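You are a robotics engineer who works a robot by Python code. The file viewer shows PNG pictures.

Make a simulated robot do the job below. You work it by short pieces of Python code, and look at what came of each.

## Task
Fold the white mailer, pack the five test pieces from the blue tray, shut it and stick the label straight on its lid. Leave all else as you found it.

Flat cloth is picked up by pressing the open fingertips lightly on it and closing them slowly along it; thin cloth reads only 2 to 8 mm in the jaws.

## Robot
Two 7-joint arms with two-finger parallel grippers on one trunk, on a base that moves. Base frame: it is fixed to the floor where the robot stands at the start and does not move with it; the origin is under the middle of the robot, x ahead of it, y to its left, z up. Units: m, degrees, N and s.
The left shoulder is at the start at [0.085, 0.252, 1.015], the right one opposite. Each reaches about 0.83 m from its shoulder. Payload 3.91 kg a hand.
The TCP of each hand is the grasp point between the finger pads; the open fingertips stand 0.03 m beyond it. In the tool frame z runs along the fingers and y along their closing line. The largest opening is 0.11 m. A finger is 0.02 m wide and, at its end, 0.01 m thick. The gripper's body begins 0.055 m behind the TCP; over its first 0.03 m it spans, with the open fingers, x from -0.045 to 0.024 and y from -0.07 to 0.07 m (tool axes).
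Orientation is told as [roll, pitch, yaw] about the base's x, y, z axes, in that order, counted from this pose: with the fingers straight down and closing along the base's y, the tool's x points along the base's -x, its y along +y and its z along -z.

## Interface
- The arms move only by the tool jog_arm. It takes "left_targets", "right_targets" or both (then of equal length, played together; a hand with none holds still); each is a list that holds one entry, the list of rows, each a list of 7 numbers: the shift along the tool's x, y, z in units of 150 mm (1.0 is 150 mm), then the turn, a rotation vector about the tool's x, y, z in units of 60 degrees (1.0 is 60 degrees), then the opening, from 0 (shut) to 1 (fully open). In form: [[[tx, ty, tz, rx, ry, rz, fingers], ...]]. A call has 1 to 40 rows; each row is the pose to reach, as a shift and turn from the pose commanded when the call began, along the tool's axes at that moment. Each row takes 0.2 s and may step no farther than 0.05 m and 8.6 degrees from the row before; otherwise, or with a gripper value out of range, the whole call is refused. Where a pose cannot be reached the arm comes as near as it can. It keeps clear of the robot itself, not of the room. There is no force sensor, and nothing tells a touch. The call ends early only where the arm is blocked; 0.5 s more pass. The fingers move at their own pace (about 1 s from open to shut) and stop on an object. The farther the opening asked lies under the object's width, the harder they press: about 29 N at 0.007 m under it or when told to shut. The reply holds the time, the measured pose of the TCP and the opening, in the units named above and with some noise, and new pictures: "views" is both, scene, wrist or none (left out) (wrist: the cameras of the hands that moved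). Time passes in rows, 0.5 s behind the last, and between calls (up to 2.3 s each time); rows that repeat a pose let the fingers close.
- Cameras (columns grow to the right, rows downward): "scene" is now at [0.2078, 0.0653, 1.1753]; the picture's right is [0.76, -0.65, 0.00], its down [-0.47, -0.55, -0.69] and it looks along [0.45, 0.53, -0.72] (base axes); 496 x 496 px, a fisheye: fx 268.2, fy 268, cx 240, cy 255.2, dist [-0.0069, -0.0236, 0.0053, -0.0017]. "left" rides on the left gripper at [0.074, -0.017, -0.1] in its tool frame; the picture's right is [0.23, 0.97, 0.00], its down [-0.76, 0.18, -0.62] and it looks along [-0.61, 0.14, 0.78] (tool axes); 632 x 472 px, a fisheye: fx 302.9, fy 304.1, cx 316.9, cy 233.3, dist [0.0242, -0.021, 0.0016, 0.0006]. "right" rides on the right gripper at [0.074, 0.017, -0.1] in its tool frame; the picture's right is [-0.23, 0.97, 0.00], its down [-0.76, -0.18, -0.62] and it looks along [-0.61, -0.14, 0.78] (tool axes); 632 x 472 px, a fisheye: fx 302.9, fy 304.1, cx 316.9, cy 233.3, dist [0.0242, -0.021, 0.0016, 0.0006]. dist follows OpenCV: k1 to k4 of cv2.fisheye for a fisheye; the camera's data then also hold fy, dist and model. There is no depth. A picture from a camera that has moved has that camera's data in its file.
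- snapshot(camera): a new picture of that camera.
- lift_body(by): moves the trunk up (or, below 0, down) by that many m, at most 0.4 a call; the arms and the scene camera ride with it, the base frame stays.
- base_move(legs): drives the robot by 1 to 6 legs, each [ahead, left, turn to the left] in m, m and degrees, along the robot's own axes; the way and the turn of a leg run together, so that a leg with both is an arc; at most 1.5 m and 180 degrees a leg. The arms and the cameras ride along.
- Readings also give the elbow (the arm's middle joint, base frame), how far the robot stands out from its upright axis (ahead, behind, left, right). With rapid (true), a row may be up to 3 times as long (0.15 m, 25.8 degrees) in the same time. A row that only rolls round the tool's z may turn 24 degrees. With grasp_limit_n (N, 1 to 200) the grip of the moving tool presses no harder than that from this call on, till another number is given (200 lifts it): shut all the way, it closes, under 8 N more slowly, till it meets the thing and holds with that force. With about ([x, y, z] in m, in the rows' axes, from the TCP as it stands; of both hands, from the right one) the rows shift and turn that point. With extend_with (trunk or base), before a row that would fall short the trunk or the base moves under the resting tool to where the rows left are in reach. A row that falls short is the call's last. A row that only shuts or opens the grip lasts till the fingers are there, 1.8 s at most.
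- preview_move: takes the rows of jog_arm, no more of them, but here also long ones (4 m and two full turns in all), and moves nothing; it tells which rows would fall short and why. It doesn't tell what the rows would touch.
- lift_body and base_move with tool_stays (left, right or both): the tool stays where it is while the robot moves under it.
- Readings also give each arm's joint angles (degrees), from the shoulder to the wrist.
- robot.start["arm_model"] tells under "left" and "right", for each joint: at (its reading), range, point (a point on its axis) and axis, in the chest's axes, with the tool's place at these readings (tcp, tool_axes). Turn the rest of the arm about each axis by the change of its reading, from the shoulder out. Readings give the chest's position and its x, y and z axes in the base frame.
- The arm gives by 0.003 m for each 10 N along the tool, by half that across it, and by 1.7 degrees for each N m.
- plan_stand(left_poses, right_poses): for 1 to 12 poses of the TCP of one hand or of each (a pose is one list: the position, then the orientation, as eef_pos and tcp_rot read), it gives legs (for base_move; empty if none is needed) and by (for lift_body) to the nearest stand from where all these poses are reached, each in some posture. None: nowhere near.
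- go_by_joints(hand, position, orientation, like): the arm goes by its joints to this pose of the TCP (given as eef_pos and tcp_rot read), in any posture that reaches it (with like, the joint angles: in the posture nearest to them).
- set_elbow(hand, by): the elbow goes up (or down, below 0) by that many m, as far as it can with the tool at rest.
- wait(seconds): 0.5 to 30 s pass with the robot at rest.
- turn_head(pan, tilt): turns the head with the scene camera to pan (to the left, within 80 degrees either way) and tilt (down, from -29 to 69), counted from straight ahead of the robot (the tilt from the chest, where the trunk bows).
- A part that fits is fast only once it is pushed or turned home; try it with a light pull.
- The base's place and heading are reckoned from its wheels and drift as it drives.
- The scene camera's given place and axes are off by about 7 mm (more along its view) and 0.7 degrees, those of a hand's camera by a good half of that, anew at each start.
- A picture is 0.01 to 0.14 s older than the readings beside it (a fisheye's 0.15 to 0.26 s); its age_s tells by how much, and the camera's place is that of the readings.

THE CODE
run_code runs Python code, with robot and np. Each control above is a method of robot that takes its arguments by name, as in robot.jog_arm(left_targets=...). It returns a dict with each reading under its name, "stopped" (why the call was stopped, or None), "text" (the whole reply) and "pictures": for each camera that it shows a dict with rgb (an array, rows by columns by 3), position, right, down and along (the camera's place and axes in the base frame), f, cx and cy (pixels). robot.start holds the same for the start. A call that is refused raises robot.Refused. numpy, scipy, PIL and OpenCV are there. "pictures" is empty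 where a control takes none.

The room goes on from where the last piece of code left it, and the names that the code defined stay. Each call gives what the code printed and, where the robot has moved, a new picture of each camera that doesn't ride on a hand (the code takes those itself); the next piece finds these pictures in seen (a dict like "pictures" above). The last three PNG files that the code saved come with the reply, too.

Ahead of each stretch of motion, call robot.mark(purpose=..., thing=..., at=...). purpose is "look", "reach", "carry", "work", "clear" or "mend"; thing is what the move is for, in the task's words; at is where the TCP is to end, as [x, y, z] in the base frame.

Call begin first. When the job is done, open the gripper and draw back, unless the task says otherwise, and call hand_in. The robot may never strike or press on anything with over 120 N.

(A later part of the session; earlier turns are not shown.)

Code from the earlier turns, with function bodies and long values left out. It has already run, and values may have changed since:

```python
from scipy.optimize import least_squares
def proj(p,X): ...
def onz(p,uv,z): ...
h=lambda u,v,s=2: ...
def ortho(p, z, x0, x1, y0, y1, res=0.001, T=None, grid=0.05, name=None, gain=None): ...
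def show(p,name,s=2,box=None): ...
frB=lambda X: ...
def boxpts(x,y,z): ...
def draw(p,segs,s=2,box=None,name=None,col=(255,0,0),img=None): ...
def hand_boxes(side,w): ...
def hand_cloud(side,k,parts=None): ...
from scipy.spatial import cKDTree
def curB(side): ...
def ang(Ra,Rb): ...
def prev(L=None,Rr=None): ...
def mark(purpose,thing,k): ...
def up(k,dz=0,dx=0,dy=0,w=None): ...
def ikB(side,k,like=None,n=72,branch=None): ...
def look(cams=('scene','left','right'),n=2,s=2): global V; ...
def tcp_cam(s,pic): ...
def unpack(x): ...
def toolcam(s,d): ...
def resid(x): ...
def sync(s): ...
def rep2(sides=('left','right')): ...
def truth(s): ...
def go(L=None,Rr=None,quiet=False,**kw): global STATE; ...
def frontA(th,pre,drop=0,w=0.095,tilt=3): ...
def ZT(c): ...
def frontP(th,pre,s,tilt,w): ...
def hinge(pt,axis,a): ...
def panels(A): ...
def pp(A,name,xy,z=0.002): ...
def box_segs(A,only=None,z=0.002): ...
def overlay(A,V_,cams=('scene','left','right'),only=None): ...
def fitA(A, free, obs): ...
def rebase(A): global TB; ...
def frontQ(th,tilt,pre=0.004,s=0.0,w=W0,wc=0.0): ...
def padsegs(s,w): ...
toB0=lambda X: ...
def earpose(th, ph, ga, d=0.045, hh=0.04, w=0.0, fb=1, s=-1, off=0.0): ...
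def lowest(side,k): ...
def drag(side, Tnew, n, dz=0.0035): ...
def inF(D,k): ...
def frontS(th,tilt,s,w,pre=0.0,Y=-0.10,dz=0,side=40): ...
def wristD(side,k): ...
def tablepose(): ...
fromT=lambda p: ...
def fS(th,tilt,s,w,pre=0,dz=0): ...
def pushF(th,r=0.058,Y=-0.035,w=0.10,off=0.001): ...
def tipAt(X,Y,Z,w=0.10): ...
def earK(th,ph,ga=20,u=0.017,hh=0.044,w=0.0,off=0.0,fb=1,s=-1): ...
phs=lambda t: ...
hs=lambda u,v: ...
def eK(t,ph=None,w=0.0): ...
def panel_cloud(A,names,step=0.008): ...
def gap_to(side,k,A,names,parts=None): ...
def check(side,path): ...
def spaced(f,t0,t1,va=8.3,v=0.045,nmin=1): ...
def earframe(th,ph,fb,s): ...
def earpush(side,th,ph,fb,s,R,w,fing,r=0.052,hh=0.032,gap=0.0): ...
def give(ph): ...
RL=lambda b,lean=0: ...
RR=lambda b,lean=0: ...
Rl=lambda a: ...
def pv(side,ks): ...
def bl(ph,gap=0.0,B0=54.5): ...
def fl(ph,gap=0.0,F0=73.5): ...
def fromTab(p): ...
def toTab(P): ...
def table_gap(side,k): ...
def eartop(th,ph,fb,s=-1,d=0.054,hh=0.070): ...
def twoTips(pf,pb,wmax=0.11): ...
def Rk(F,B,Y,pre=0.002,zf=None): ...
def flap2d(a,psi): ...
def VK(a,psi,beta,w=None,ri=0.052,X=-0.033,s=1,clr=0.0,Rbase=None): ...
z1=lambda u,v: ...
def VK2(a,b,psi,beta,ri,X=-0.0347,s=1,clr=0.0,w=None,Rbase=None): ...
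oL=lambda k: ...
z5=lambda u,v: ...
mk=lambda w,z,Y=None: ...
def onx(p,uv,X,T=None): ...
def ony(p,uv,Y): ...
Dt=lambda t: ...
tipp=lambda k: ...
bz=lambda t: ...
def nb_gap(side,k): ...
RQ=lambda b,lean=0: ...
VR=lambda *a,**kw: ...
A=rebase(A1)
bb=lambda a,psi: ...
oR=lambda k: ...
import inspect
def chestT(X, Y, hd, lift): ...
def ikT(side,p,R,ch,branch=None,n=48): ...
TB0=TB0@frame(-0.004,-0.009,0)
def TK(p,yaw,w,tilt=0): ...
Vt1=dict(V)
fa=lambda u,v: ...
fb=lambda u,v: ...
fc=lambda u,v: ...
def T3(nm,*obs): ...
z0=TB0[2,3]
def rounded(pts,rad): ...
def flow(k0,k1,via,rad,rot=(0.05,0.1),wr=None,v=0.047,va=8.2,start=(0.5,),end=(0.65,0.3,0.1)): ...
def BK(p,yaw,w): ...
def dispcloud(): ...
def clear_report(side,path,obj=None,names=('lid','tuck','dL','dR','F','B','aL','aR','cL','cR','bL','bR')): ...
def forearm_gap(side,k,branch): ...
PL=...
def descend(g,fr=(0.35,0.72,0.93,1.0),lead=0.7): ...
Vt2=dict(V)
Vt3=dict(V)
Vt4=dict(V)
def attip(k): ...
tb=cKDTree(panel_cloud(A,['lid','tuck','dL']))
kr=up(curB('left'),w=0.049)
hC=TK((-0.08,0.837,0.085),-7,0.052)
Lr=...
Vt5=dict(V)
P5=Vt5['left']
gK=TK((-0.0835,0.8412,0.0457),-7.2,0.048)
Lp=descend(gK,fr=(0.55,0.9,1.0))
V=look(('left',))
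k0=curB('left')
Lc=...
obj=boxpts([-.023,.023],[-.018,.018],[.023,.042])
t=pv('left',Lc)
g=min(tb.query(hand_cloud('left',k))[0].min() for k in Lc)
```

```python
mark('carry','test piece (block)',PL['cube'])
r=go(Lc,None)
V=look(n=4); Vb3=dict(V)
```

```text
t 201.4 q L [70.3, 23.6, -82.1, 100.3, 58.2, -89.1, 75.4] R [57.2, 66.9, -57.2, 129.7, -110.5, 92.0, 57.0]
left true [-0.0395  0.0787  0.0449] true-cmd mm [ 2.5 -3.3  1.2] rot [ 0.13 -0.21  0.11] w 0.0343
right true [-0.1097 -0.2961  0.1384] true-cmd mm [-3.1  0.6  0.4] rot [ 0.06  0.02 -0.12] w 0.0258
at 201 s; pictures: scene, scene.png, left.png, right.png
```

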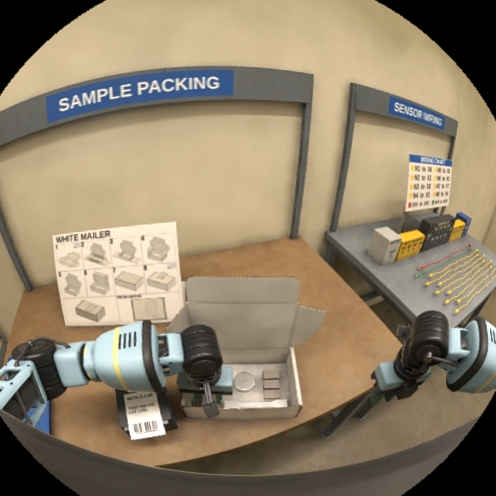

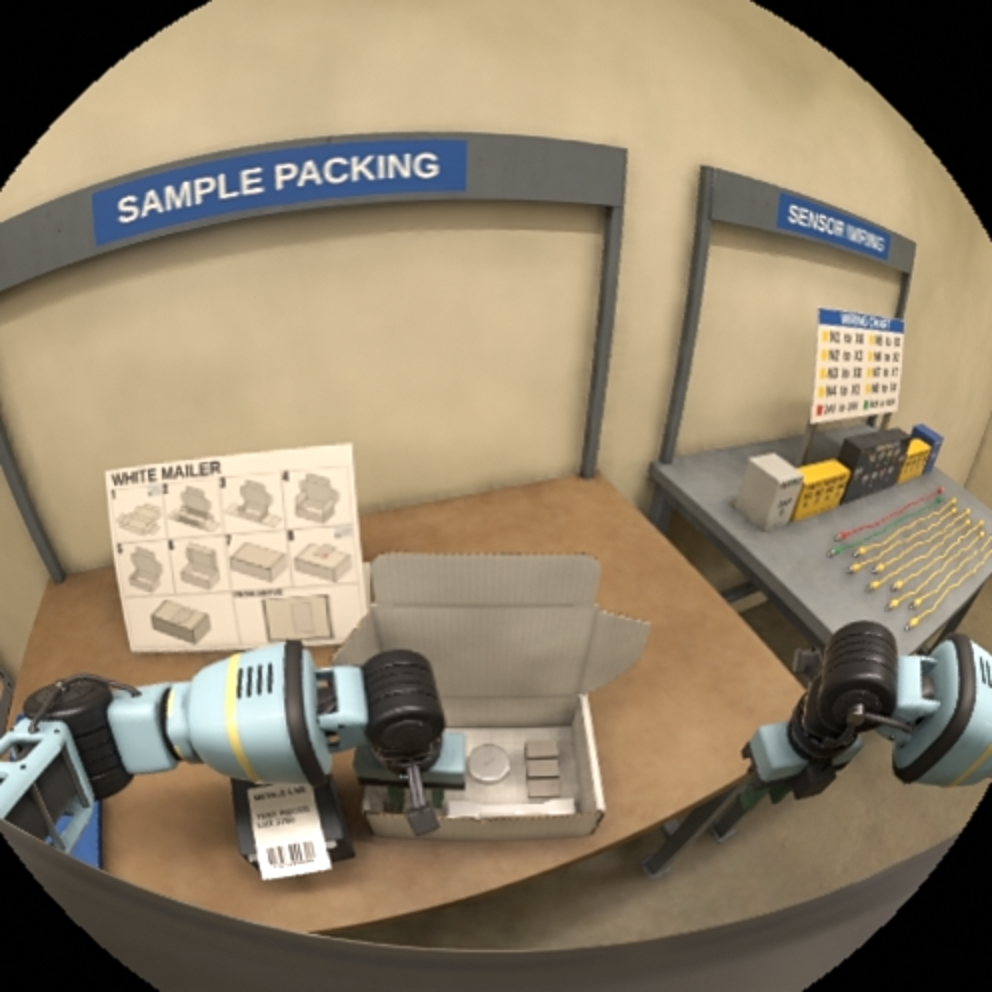

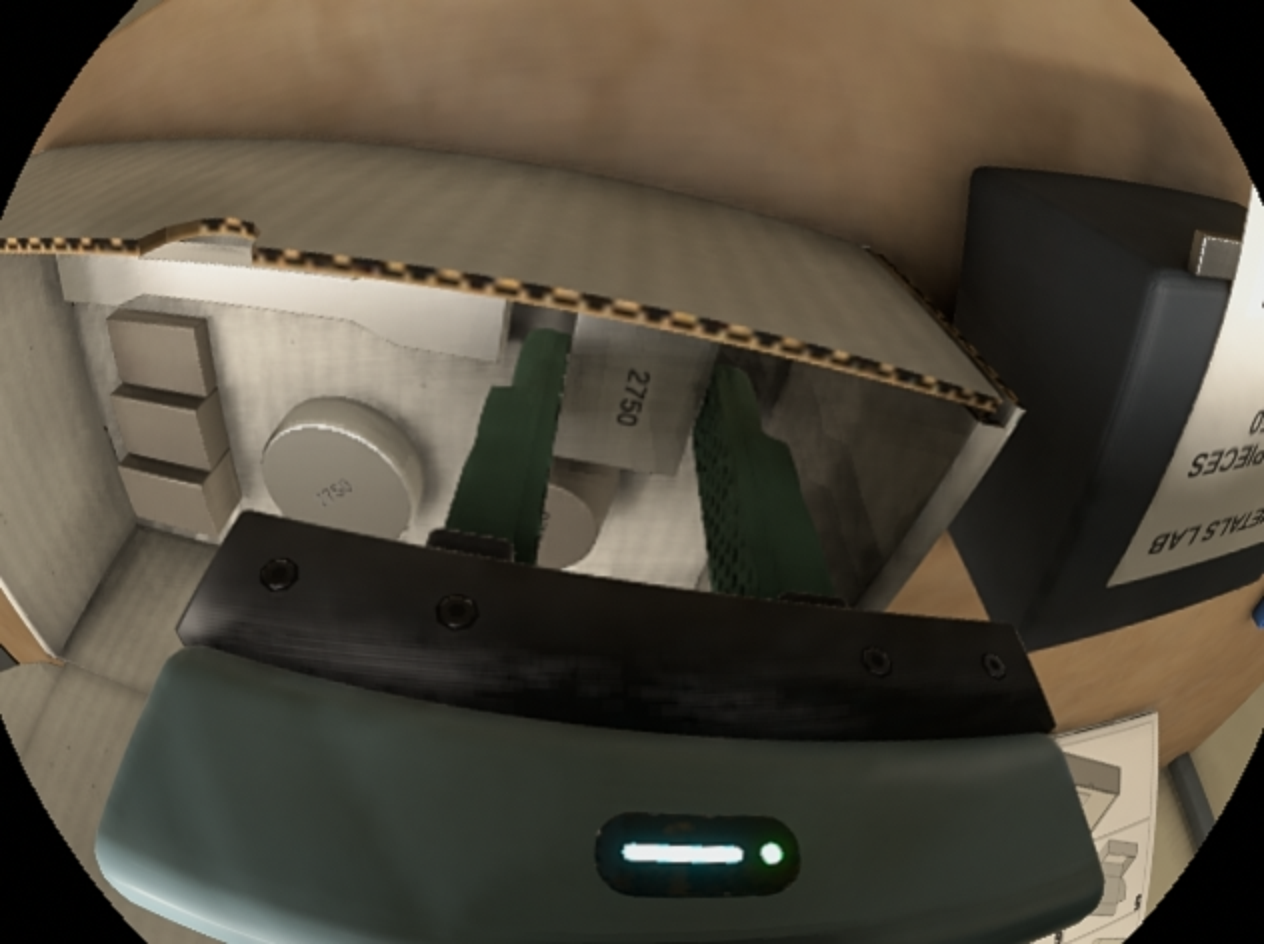

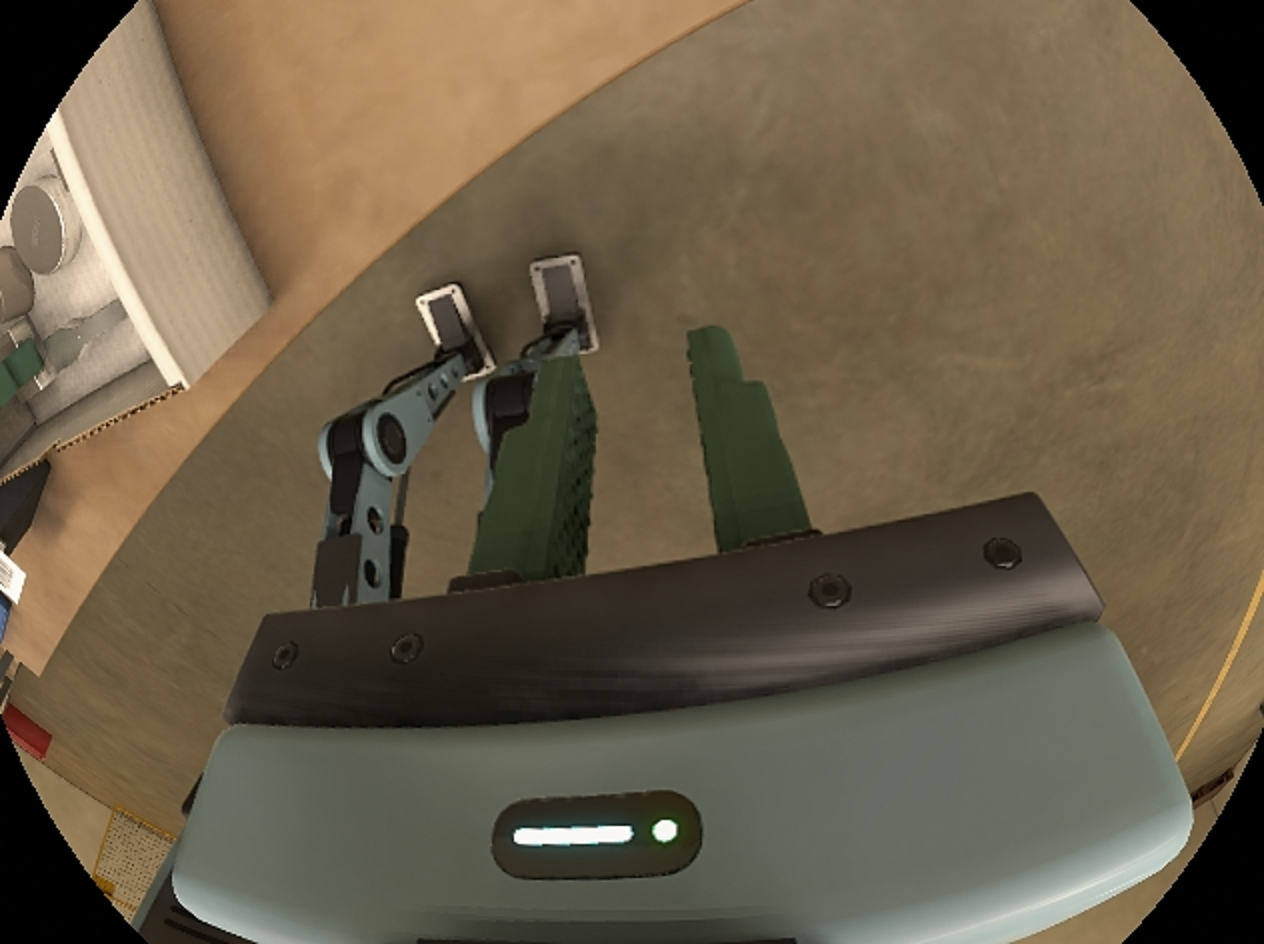

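```python
HX,HZ=0.0815,0.0765
def lidax(th):
    s,c=np.sin(np.radians(th)),np.cos(np.radians(th)); return np.array([-s,0,c]),np.array([-c,0,-s])
def corner(side,th,ph,ps,rA,dA,aB,yB,beta,gam,cam,gapA=0,gapB=0,w=None,keep='A'):
    sg=1 if side=='left' else -1; out=np.array([0,sg,0.]); er,ed=lidax(th); H=np.array([HX,0,HZ])
    cf,sf=np.cos(np.radians(ph)),np.sin(np.radians(ph)); cp,sp=np.cos(np.radians(ps)),np.sin(np.radians(ps))
    nA=out*sf-ed*cf; nB=er*sp-ed*cp
    PA=H+er*rA+out*0.118+dA*(out*cf+ed*sf); PB=H+er*0.158+out*yB+aB*(er*cp+ed*sp)
    b,g=np.radians(beta),np.radians(gam); ud=np.cos(b)*(-out*np.cos(g)+np.array([np.sin(g),0,0]))-np.array([0,0,np.sin(b)])
    oA=oB=0.005
    for i in range(6):
        TA=PA+nA*(0.001+oA+gapA); TBb=PB+nB*(0.001+oB+gapB); c=TBb-TA; ww=np.linalg.norm(c); c/=ww
        u=ud-c*(ud@c); u/=np.linalg.norm(u); x=np.cross(c,u)
        oA=0.01*abs(x@nA)+max(0,0.01*(c@nA)); oB=0.01*abs(x@nB)+max(0,-0.01*(c@nB))
    # cam=+1: camera on the near (robot) side
    y=c*(-sg)*cam; R=np.stack([np.cross(y,u),y,u],1)
    if w is None: w=ww
    return (TA+c*w/2-0.03*u,R,w)
def Aof(th,phL,phR,ps): B=dict(A); B.update(lid=th+0.5,dL=phL,dR=phR,tuck=ps); return B
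KF=[(8,97,-4,0.120,0.038,0.045,0.075,30,5),(22,99,30,0.122,0.037,0.046,0.075,35,8),(38,99,70,0.124,0.036,0.047,0.08,45,15),(52,99,100,0.126,0.035,0.047,0.088,55,25),(62,98,105,0.127,0.033,0.047,0.092,62,30),(72,97,102,0.128,0.031,0.045,0.092,68,33)]
for side,cam,br in(('left',1,-1),('right',-1,1),('right',1,1)):
    print(side,cam)
    for th,ph,ps,rA,dA,aB,yB,be,ga in KF:
        k=corner(side,th,ph,ps,rA,dA,aB,yB,be,ga,cam); u=k[1][:,2]
        print(th,'tcp',k[0].round(3),'w %.3f'%k[2],'pitch %.0f az %.0f'%(np.degrees(np.arcsin(-u[2])),np.degrees(np.arctan2(u[0],abs(u[1])))),'x',k[1][:,0].round(2),'D %.3f'%wristD(side,k),ikB(side,k,branch=br))
```

```text
left 1
8 tcp [0.044 0.122 0.248] w 0.105 pitch 27 az 6 x [-0.92 -0.25  0.29] D 0.447 (41, array([ 50.,  33., -27., 103.,  93., -72.,  64.]), array([-0.22,  0.43,  0.21]))
22 tcp [-0.006  0.122  0.229] w 0.092 pitch 25 az 6 x [-0.99 -0.04 -0.14] D 0.405 (31, array([ 35.,  24., -13., 113.,  84., -82.,  36.]), array([-0.27,  0.39,  0.15]))
38 tcp [-0.046  0.122  0.19 ] w 0.066 pitch 40 az 9 x [-0.81  0.31 -0.5 ] D 0.362 (22, array([ 30.,  21., -14., 122.,  68., -92.,  11.]), array([-0.3 ,  0.38,  0.14]))
52 tcp [-0.063  0.118  0.155] w 0.044 pitch 56 az 30 x [-0.69  0.5  -0.52] D 0.322 (13, array([ 27.,  19., -23., 131.,  41., -99.,   7.]), array([-0.31,  0.36,  0.13]))
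62 tcp [-0.07   0.116  0.133] w 0.041 pitch 63 az 46 x [-0.64  0.62 -0.45] D 0.318 (12, array([  30.,   23.,  -34.,  132.,   30., -100.,    8.]), array([-0.3 ,  0.38,  0.14]))
72 tcp [-0.075  0.113  0.111] w 0.043 pitch 67 az 60 x [-0.63  0.68 -0.37] D 0.328 (15, array([ 39.,  29., -49., 129.,  29., -99.,  17.]), array([-0.26,  0.4 ,  0.16]))
right -1
8 tcp [ 0.044 -0.122  0.248] w 0.105 pitch 27 az 6 x [ 0.92 -0.25 -0.29] D 0.453 (43, array([ 101.,   54., -103.,  101.,  -31.,   36.,   32.]), array([-0.2 , -0.49,  0.41]))
22 tcp [-0.006 -0.122  0.229] w 0.092 pitch 25 az 6 x [ 0.99 -0.04  0.14] D 0.412 (33, array([ 105.,   58., -113.,  111.,  -22.,   28.,   -7.]), array([-0.22, -0.51,  0.42]))
38 tcp [-0.046 -0.122  0.19 ] w 0.066 pitch 40 az 9 x [0.81 0.31 0.5 ] D 0.367 (23, array([ 111.,   57., -120.,  121.,  -65.,   22.,    4.]), array([-0.21, -0.51,  0.44]))
52 tcp [-0.063 -0.118  0.155] w 0.044 pitch 56 az 30 x [0.69 0.5  0.52] D 0.322 (13, array([ 120.,   46., -134.,  131., -130.,   30.,   65.]), array([-0.17, -0.46,  0.48]))
62 tcp [-0.07  -0.116  0.133] w 0.041 pitch 63 az 46 x [0.64 0.62 0.45] D 0.316 (12, array([ 118.,   39., -133.,  132., -137.,   44.,   70.]), array([-0.14, -0.43,  0.47]))
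72 tcp [-0.075 -0.113  0.111] w 0.043 pitch 67 az 60 x [0.63 0.68 0.37] D 0.324 (14, array([ 112.,   35., -129.,  130., -136.,   54.,   67.]), array([-0.13, -0.41,  0.45]))
right 1
8 tcp [ 0.044 -0.122  0.248] w 0.105 pitch 27 az 6 x [-0.92  0.25  0.29] D 0.453 (43, array([  71.,   51.,  -62.,  101.,  -61.,   50., -127.]), array([-0.22, -0.48,  0.32]))
22 tcp [-0.006 -0.122  0.229] w 0.092 pitch 25 az 6 x [-0.99  0.04 -0.14] D 0.412 (25, array([  36.,   30.,  -15.,  111.,  -89.,   79., -147.]), array([-0.28, -0.4 ,  0.17]))
38 tcp [-0.046 -0.122  0.19 ] w 0.066 pitch 40 az 9 x [-0.81 -0.31 -0.5 ] D 0.367 (13, array([-50., 134.,  33., 121.,  -2.,  11., 129.]), array([-0.18, -0.47,  0.52]))
52 tcp [-0.063 -0.118  0.155] w 0.044 pitch 56 az 30 x [-0.69 -0.5  -0.52] D 0.322 (13, array([ 120.,   46., -134.,  131., -130.,   30., -115.]), array([-0.17, -0.46,  0.48]))
62 tcp [-0.07  -0.116  0.133] w 0.041 pitch 63 az 46 x [-0.64 -0.62 -0.45] D 0.316 (12, array([ 118.,   39., -133.,  132., -137.,   44., -110.]), array([-0.14, -0.43,  0.47]))
72 tcp [-0.075 -0.113  0.111] w 0.043 pitch 67 az 60 x [-0.63 -0.68 -0.37] D 0.324 (14, array([ 112.,   35., -129.,  130., -136.,   54., -113.]), array([-0.13, -0.41,  0.45]))
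at 201 s; pictures: none, as the robot has not moved
```

```python
CAMS={'left':1,'right':-1}
def Afinger(side): return 'f-' if -(1 if side=='left' else -1)*CAMS[side]>0 else 'f+'
def Bfinger(side): return 'f+' if Afinger(side)=='f-' else 'f-'
def sweepA(side,R,w,th,ph,rA,dA,gap=0):
    sg=1 if side=='left' else -1; out=np.array([0,sg,0.]); er,ed=lidax(th); H=np.array([HX,0,HZ])
    cf,sf=np.cos(np.radians(ph)),np.sin(np.radians(ph)); nA=out*sf-ed*cf; PA=H+er*rA+out*0.118+dA*(out*cf+ed*sf)
    s=-1 if Afinger(side)=='f-' else 1
    e=R@np.array([0,s*w/2,0.03]); cs=np.array([[x,s*(w/2+y),0.03] for x in(-.01,.01) for y in(0,.01)])@R.T
    o=-((cs-e)@nA).min()
    return (PA+nA*(0.001+o+gap)-e,R,w)
K2={s:corner(s,*KF[0],CAMS[s]) for s in CAMS}
preL=sweepA('left',K2['left'][1],K2['left'][2],0,60,0.120,0.04,gap=0.012)
preR=sweepA('right',K2['right'][1],K2['right'][2],0,0,0.072,0.042,gap=0.014)
print(preL[0],preR[0],ang(preL[1],curB('left')[1]),ang(preR[1],curB('right')[1]))
kr=up(curB('left'),-0.001,w=0.042)
Lr=flow(kr,preL,[kr[0]+[-0.003,0,0.1],(-0.045,0.175,0.215),preL[0]+[-0.03,0.03,0.003]],[(0.045,0.04),0.04,0.02],rot=(0.075,0.03),wr=(0.08,0.06),end=(0.5,0.2,0.04))
kR=curB('right')
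Rr_=flow(kR,preR,[(0.05,-0.262,0.2),preR[0]+[0.012,-0.045,0.003]],[0.04,0.025],rot=(0.0,0.06),wr=(0.0,0.08),end=(0.5,0.2,0.04))
print(len(Lr),len(Rr_),check('left',[kr]+Lr),check('right',Rr_))
clear_report('left',Lr); clear_report('right',Rr_)
prev(Lr,Rr_)
```

```text
[0.0734 0.1614 0.2543] [ 0.1261 -0.1662  0.2063] 67.58771187240006 67.87298034290113
14 13 [] []
gap box  [2, 7, 26, 27, 31, 46, 52, 40, 41, 33, 21, 6, 2, 3]
gap disp [41, 46, 51, 56, 62, 72, 84, 94, 102, 113, 125, 130, 133, 133]
gap box  [143, 130, 109, 94, 64, 35, 16, 23, 36, 22, 15, 9, 8]
gap disp [377, 387, 388, 389, 393, 400, 405, 409, 413, 394, 373, 364, 362]
rows 14 min hand gap 0.232 at 13
every row is in reach
at 201 s; pictures: scene
```

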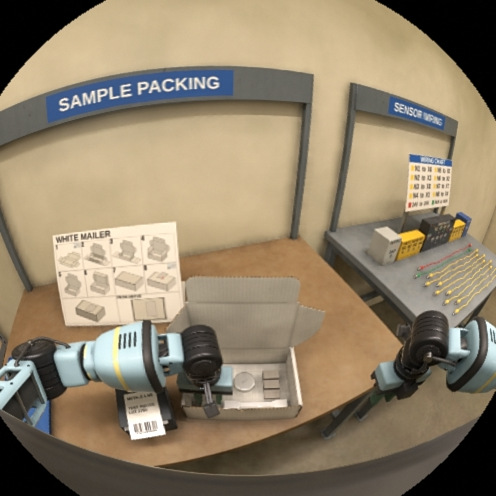

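```python
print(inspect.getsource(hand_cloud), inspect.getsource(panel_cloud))
def parts_gap(side,k,A_,names=('lid','tuck','dL','dR','F','bL','bR','aL','aR'),lim=0.012):
    out=[]
    for n in names:
        T,pts=panels(A_)[n]; t=cKDTree(panel_cloud(A_,[n]))
        for pn in hand_boxes(side,k[2]):
            g=t.query(hand_cloud(side,k,[pn]))[0].min()
            if g<lim: out.append(f'{pn}/{n}:{g*1000:.0f}')
    return out
print(Afinger('left'),Afinger('right'))
for k in Lr[-5:]: print(k[0],parts_gap('left',k,A,lim=0.02))
for k in Rr_[-8:]: print(k[0],parts_gap('right',k,A,lim=0.02))
```

```text
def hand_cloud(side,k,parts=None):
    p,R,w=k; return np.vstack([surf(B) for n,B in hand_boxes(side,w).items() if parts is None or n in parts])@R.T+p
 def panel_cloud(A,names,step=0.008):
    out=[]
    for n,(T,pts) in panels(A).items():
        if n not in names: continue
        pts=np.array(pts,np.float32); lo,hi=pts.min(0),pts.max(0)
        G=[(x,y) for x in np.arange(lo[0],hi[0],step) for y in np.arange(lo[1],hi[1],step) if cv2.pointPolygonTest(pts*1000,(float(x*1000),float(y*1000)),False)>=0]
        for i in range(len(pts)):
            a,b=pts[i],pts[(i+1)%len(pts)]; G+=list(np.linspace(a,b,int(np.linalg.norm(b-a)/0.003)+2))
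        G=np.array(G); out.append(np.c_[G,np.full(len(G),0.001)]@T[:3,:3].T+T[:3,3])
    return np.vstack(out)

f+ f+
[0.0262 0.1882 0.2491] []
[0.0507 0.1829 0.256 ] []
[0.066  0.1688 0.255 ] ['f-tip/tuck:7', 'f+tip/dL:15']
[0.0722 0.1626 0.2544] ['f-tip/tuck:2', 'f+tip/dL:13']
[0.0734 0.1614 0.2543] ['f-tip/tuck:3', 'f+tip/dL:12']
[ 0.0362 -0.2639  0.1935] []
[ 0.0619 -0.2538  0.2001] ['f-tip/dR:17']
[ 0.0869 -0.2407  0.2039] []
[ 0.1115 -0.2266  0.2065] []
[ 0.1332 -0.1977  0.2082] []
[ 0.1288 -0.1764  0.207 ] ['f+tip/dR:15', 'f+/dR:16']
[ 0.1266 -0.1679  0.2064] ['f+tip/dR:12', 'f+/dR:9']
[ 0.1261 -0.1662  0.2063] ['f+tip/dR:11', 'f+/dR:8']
at 201 s; pictures: none, as the robot has not moved
```

```python
K0={s:corner(s,-1,*KF[0][1:],CAMS[s]) for s in CAMS}
preL=sweepA('left',K0['left'][1],K0['left'][2],0,60,0.120,0.04,gap=0.013)
preR=sweepA('right',K0['right'][1],K0['right'][2],0,0,0.072,0.042,gap=0.016)
Lr=flow(kr,preL,[kr[0]+[-0.003,0,0.1],(-0.045,0.175,0.215),preL[0]+[-0.015,0.035,0.003]],[(0.045,0.04),0.04,0.02],rot=(0.075,0.03),wr=(0.08,0.06),end=(0.5,0.2,0.04))
Rr_=flow(kR,preR,[(0.05,-0.266,0.2),preR[0]+[0.012,-0.045,0.003]],[0.04,0.025],rot=(0.0,0.06),wr=(0.0,0.08),end=(0.5,0.2,0.04))
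print(len(Lr),len(Rr_),check('left',[kr]+Lr),check('right',Rr_))
clear_report('left',Lr); clear_report('right',Rr_)
prev(Lr,Rr_)
print(wristD('right',preR),wristD('left',preL), toTab(preL[0]))
```

```text
14 13 [] []
gap box  [2, 7, 27, 27, 32, 48, 45, 30, 29, 25, 24, 16, 14, 13]
gap disp [41, 46, 51, 57, 65, 77, 89, 97, 104, 114, 129, 133, 134, 135]
gap box  [144, 127, 104, 90, 60, 32, 15, 29, 36, 24, 16, 10, 9]
gap disp [377, 387, 390, 392, 398, 404, 409, 412, 416, 395, 373, 365, 363]
rows 14 min hand gap 0.231 at 13
every row is in reach
0.5586274490580155 0.48711746215243584 [[0.0835 0.2623 0.2519]]
at 201 s; pictures: scene
```

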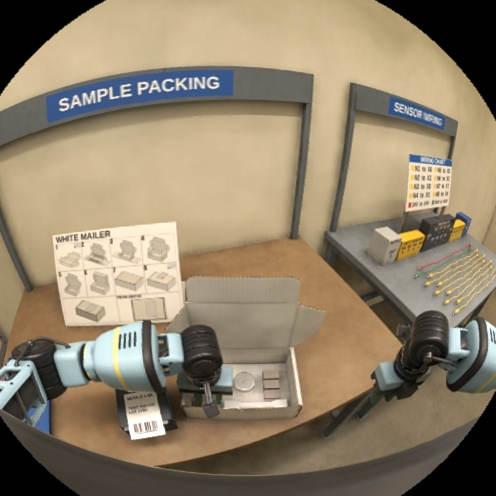

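```python
mark('clear','test piece (block)',kr); go([kr],None,quiet=True)
mark('reach','dust flaps of the white mailer',preL)
r=go(Lr,Rr_)
V=look(n=4); Vc0=dict(V); overlay(A,V,only=['base','F','B','lid','tuck','dL','dR','bL','bR'])
```

```text
t 206.0 q L [64.4, 42.8, -44.2, 92.5, 108.3, -65.9, 63.2] R [65.6, 33.9, -41.9, 71.0, -72.5, 73.5, 48.5]
left true [0.0818 0.1625 0.2517] true-cmd mm [ 0.5  1.  -0.3] rot [ 0.17 -0.25  0.06] w 0.105
right true [ 0.1351 -0.1651  0.2055] true-cmd mm [-0.9  0.3  1.6] rot [-0.09  0.06  0.12] w 0.1053
at 206 s; pictures: scene, scene.png, left.png, right.png
```

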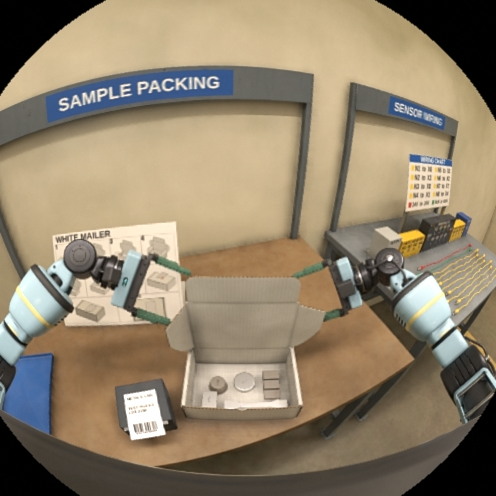

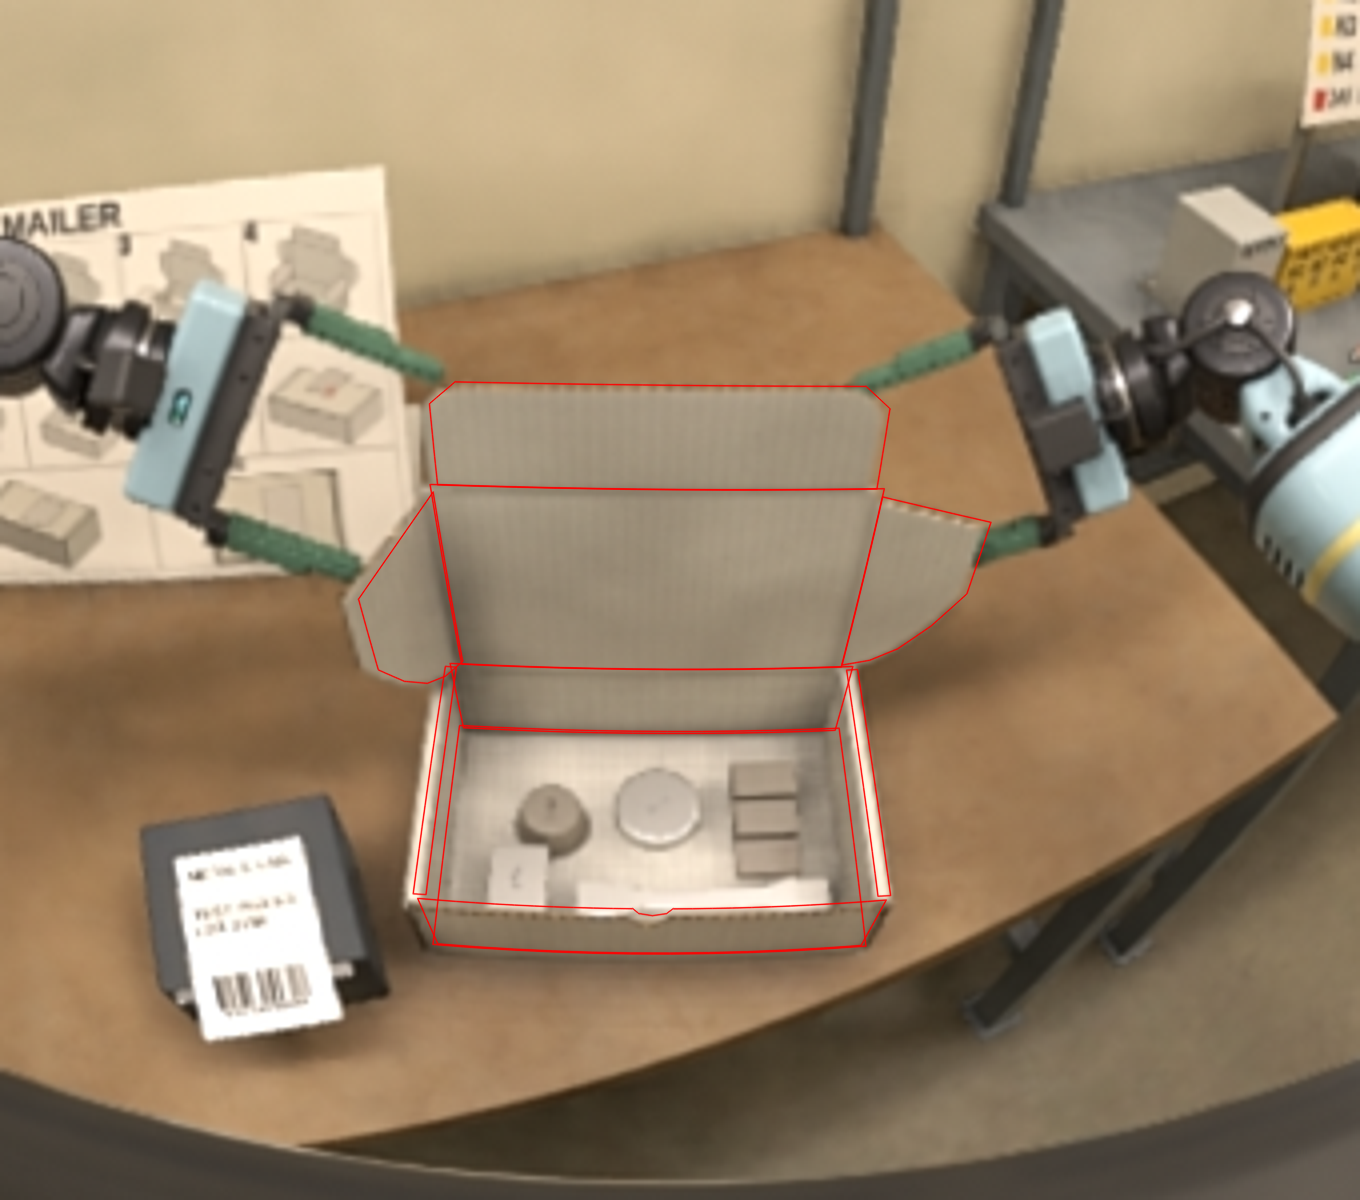

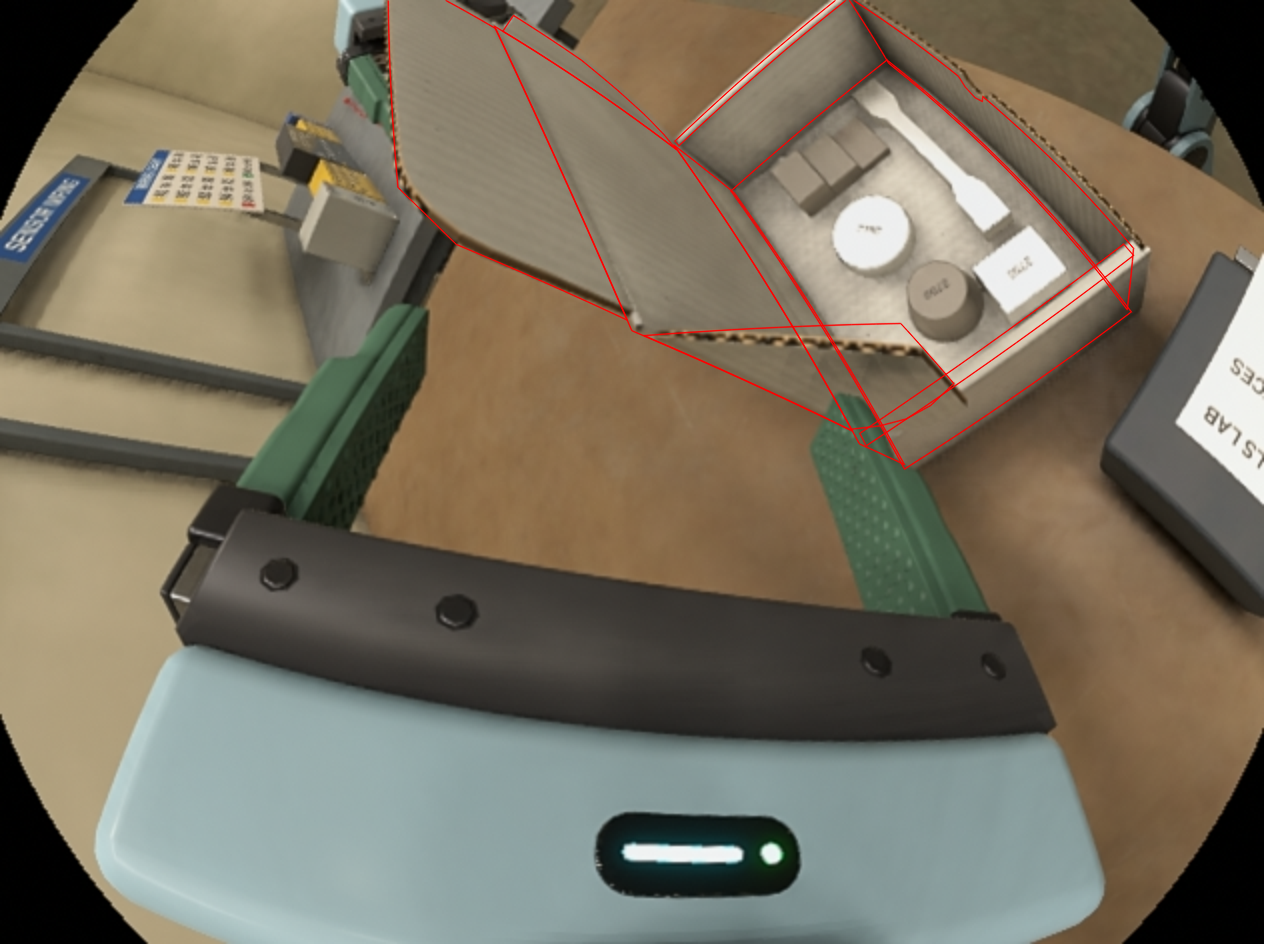

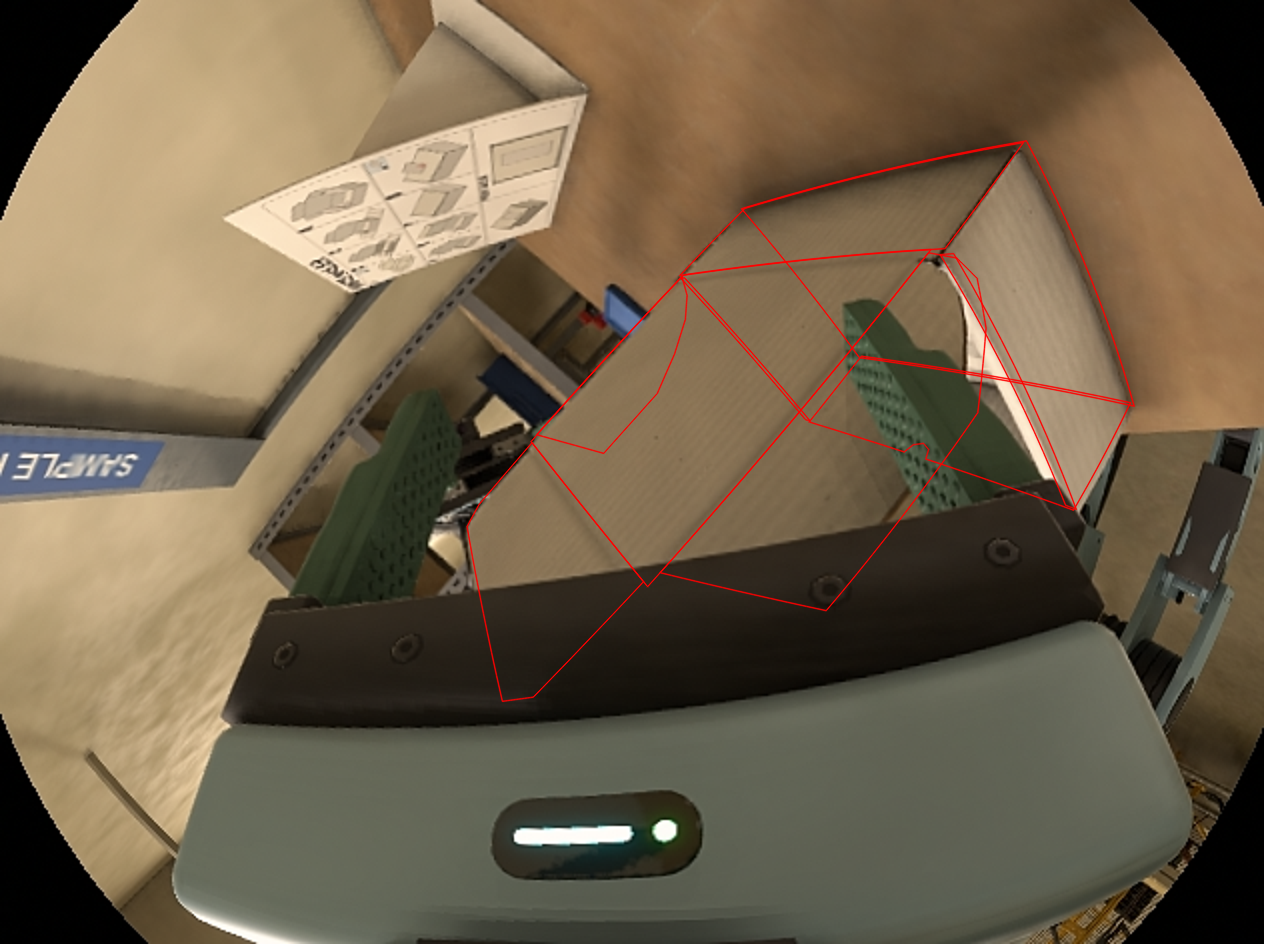

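```python
show(V['left'],'a.png',4,(180,0,600,250))
show(V['right'],'b.png',4,(220,50,590,310))
```

```text
at 206 s; pictures: a.png, b.png
```

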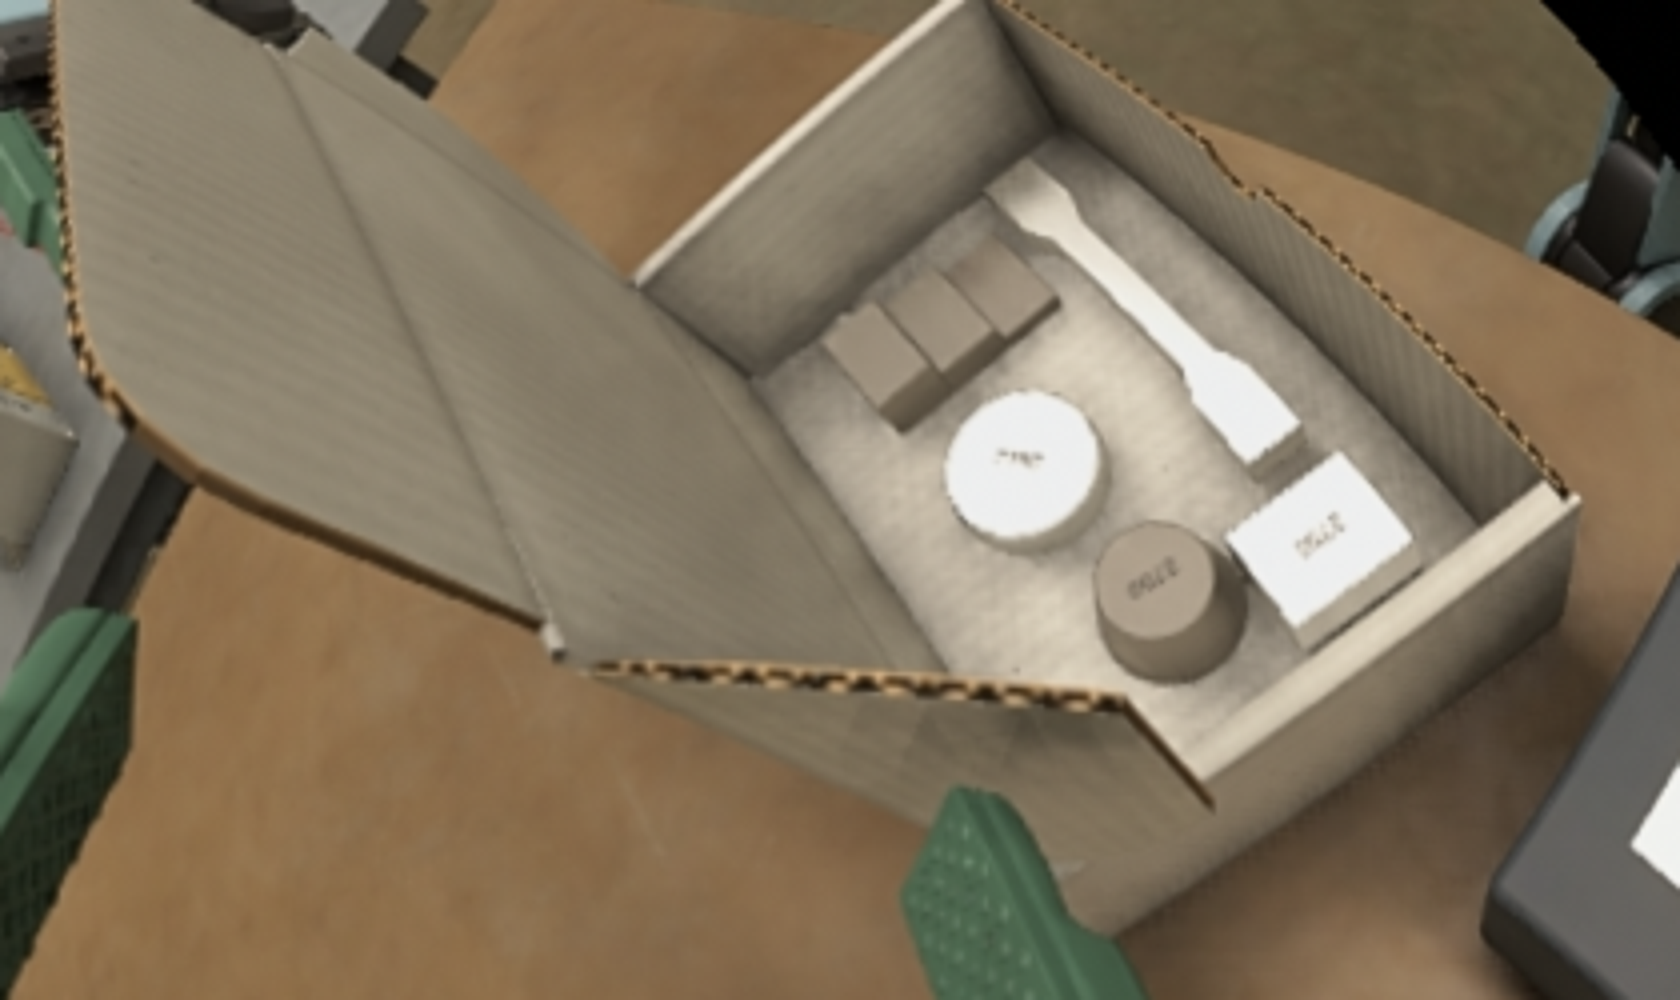

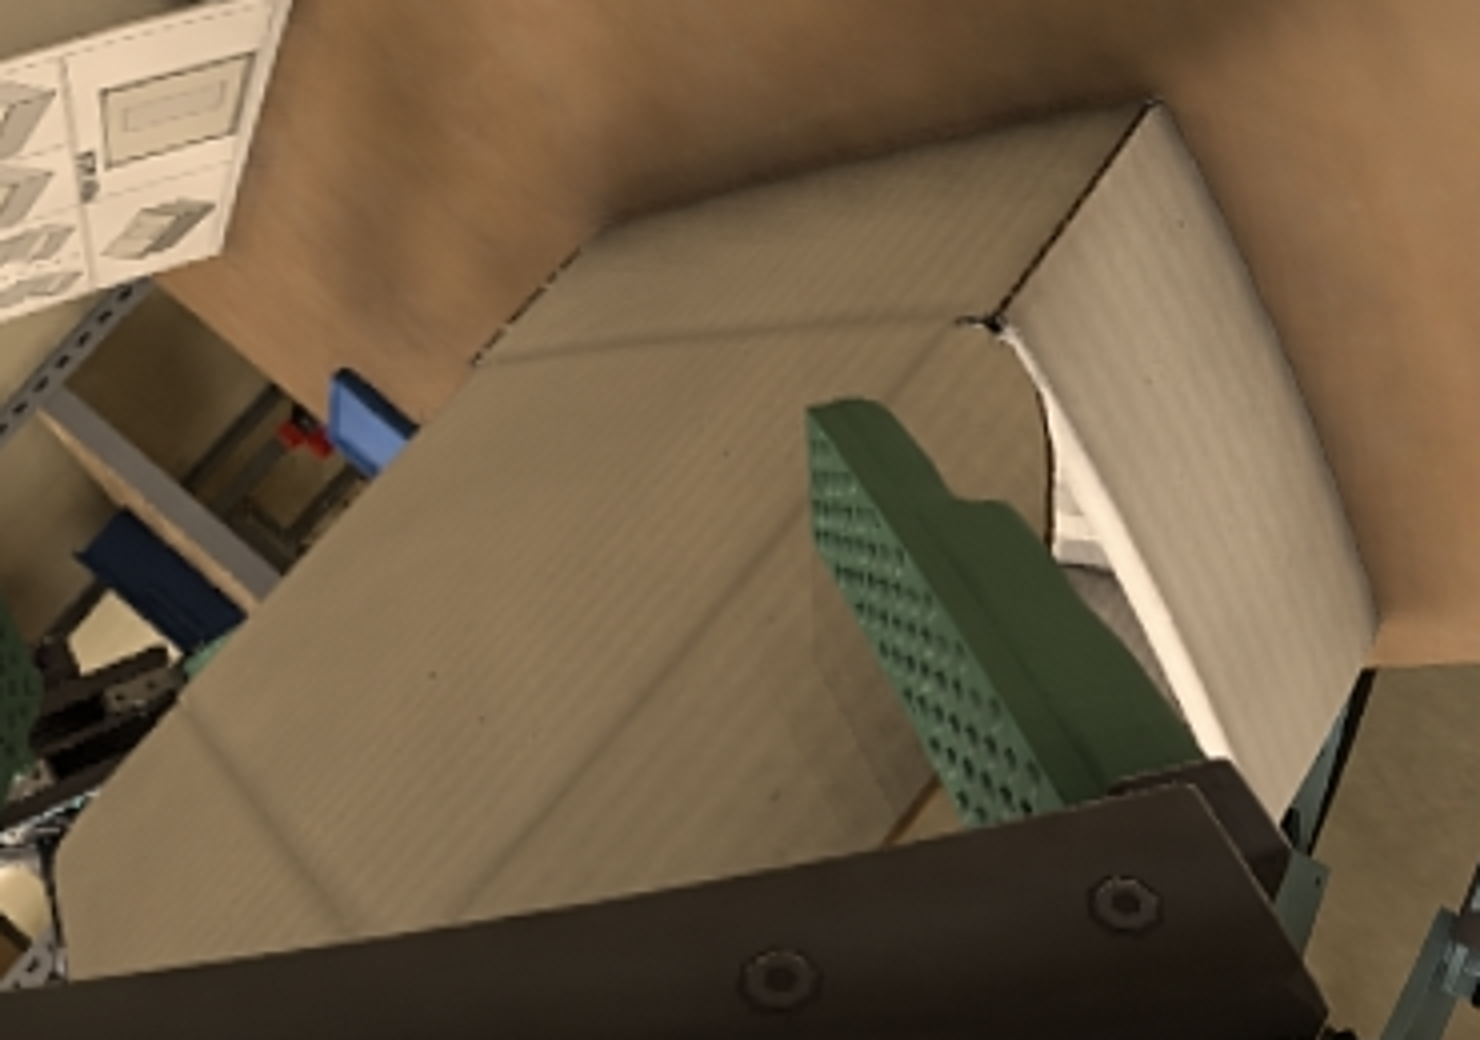

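```python
def fitD(A,free,obs,dz=True):
    def f(x):
        B=dict(A); B.update(zip(free,x[3:])); Pn=panels(B); r=[]
        for p,n,xy,uv in obs:
            T=Pn[n][0]; W=T[:3,:3]@np.array([xy[0],xy[1],xy[2] if len(xy)>2 else 0.001])+T[:3,3]+x[:3]; r+=list(proj(p,frB(W))[0]-np.array(uv))
        return np.r_[r,x[:3]*200]
    s=least_squares(f,[0,0,0]+[A[k] for k in free],x_scale=[0.001]*3+[1]*len(free))
    print('offset mm',np.round(s.x[:3]*1000,1),{k:round(float(v),1) for k,v in zip(free,s.x[3:])},'res',np.round(s.fun[:-3],1)); return s.x
ga=lambda u,v:((u+.5)/4-.5+180,(v+.5)/4-.5); gb=lambda u,v:((u+.5)/4-.5+220,(v+.5)/4-.5+50)
pl,pr=V['left'],V['right']
obsL=[(pl,'lid',(.315,.118),ga(555,652)),(pl,'lid',(.315,-.114,.002),ga(272,48)),(pl,'dL',(.287,.184),ga(1122,700)),(pl,'dL',(.2255,.184),ga(1213,805)),
 (pl,'base',(-.083,.129,.0775),ga(1579,498)),(pl,'base',(.0805,-.1205,.002),ga(754,378)),(pl,'base',(-.0805,-.1205,.002),ga(1060,128)),(pl,'F',(-.1567,.0105),ga(1262,191)),(pl,'F',(-.1567,-.0105),ga(1206,146)),(pl,'base',(.0805,-.120,.0775),ga(640,287))]
xL=fitD(A,['yaw','lid','dL'],obsL)
obsR=[(pr,'base',(.083,-.129,0.001),gb(1157,103)),(pr,'base',(-.083,-.129,0.001),gb(1378,620)),(pr,'lid',(.157,-.118,0),gb(960,321)),(pr,'lid',(.315,.118,0),gb(180,698)),(pr,'base',(.083,.129,0.0775),gb(472,362)),(pr,'base',(.083,.129,0.001),gb(612,222)),(pr,'base',(.083,-.129,0.0775),gb(1003,322))]
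xR=fitD(A,['yaw','lid'],obsR)
```

```text
offset mm [-2.8  2.5  2.2] {'yaw': 0.2, 'lid': 0.5, 'dL': 54.1} res [ 0.7  0.4  0.5 -0.8 -1.  -0.8 -0.2  1.  -0.1 -0.3  0.4  2.7  2.2 -0.6 -0.9 -1.7  0.6 -0.6 -1.   1.1]
offset mm [-5.5  6.   1.6] {'yaw': 0.1, 'lid': 0.4} res [ 0.9 -0.7 -0.1  1.7  0.7 -0.7  1.5 -1.7 -0.2  0.7 -3.1  1.8 -0.3 -0.4]
at 206 s; pictures: none, as the robot has not moved
```

```python
def tipsegs(k):
    p,R,w=k; S=[]
    for s in(1,-1):
        c=[np.array([x,s*(w/2+y),0.03]) for x,y in[(-.01,0),(.01,0),(.01,.01),(-.01,.01)]]
        W=frB(np.array(c)@R.T+p); W2=frB((np.array(c)-[0,0,0.025])@R.T+p)
        S+=[(W[i],W[(i+1)%4]) for i in range(4)]+[(W[i],W2[i]) for i in range(4)]
    return S
for s in('left','right'):
    draw(V[s],tipsegs(truth(s)),3,(100,100,520,320),s+'.png')
```

```text
at 206 s; pictures: left.png, right.png
```

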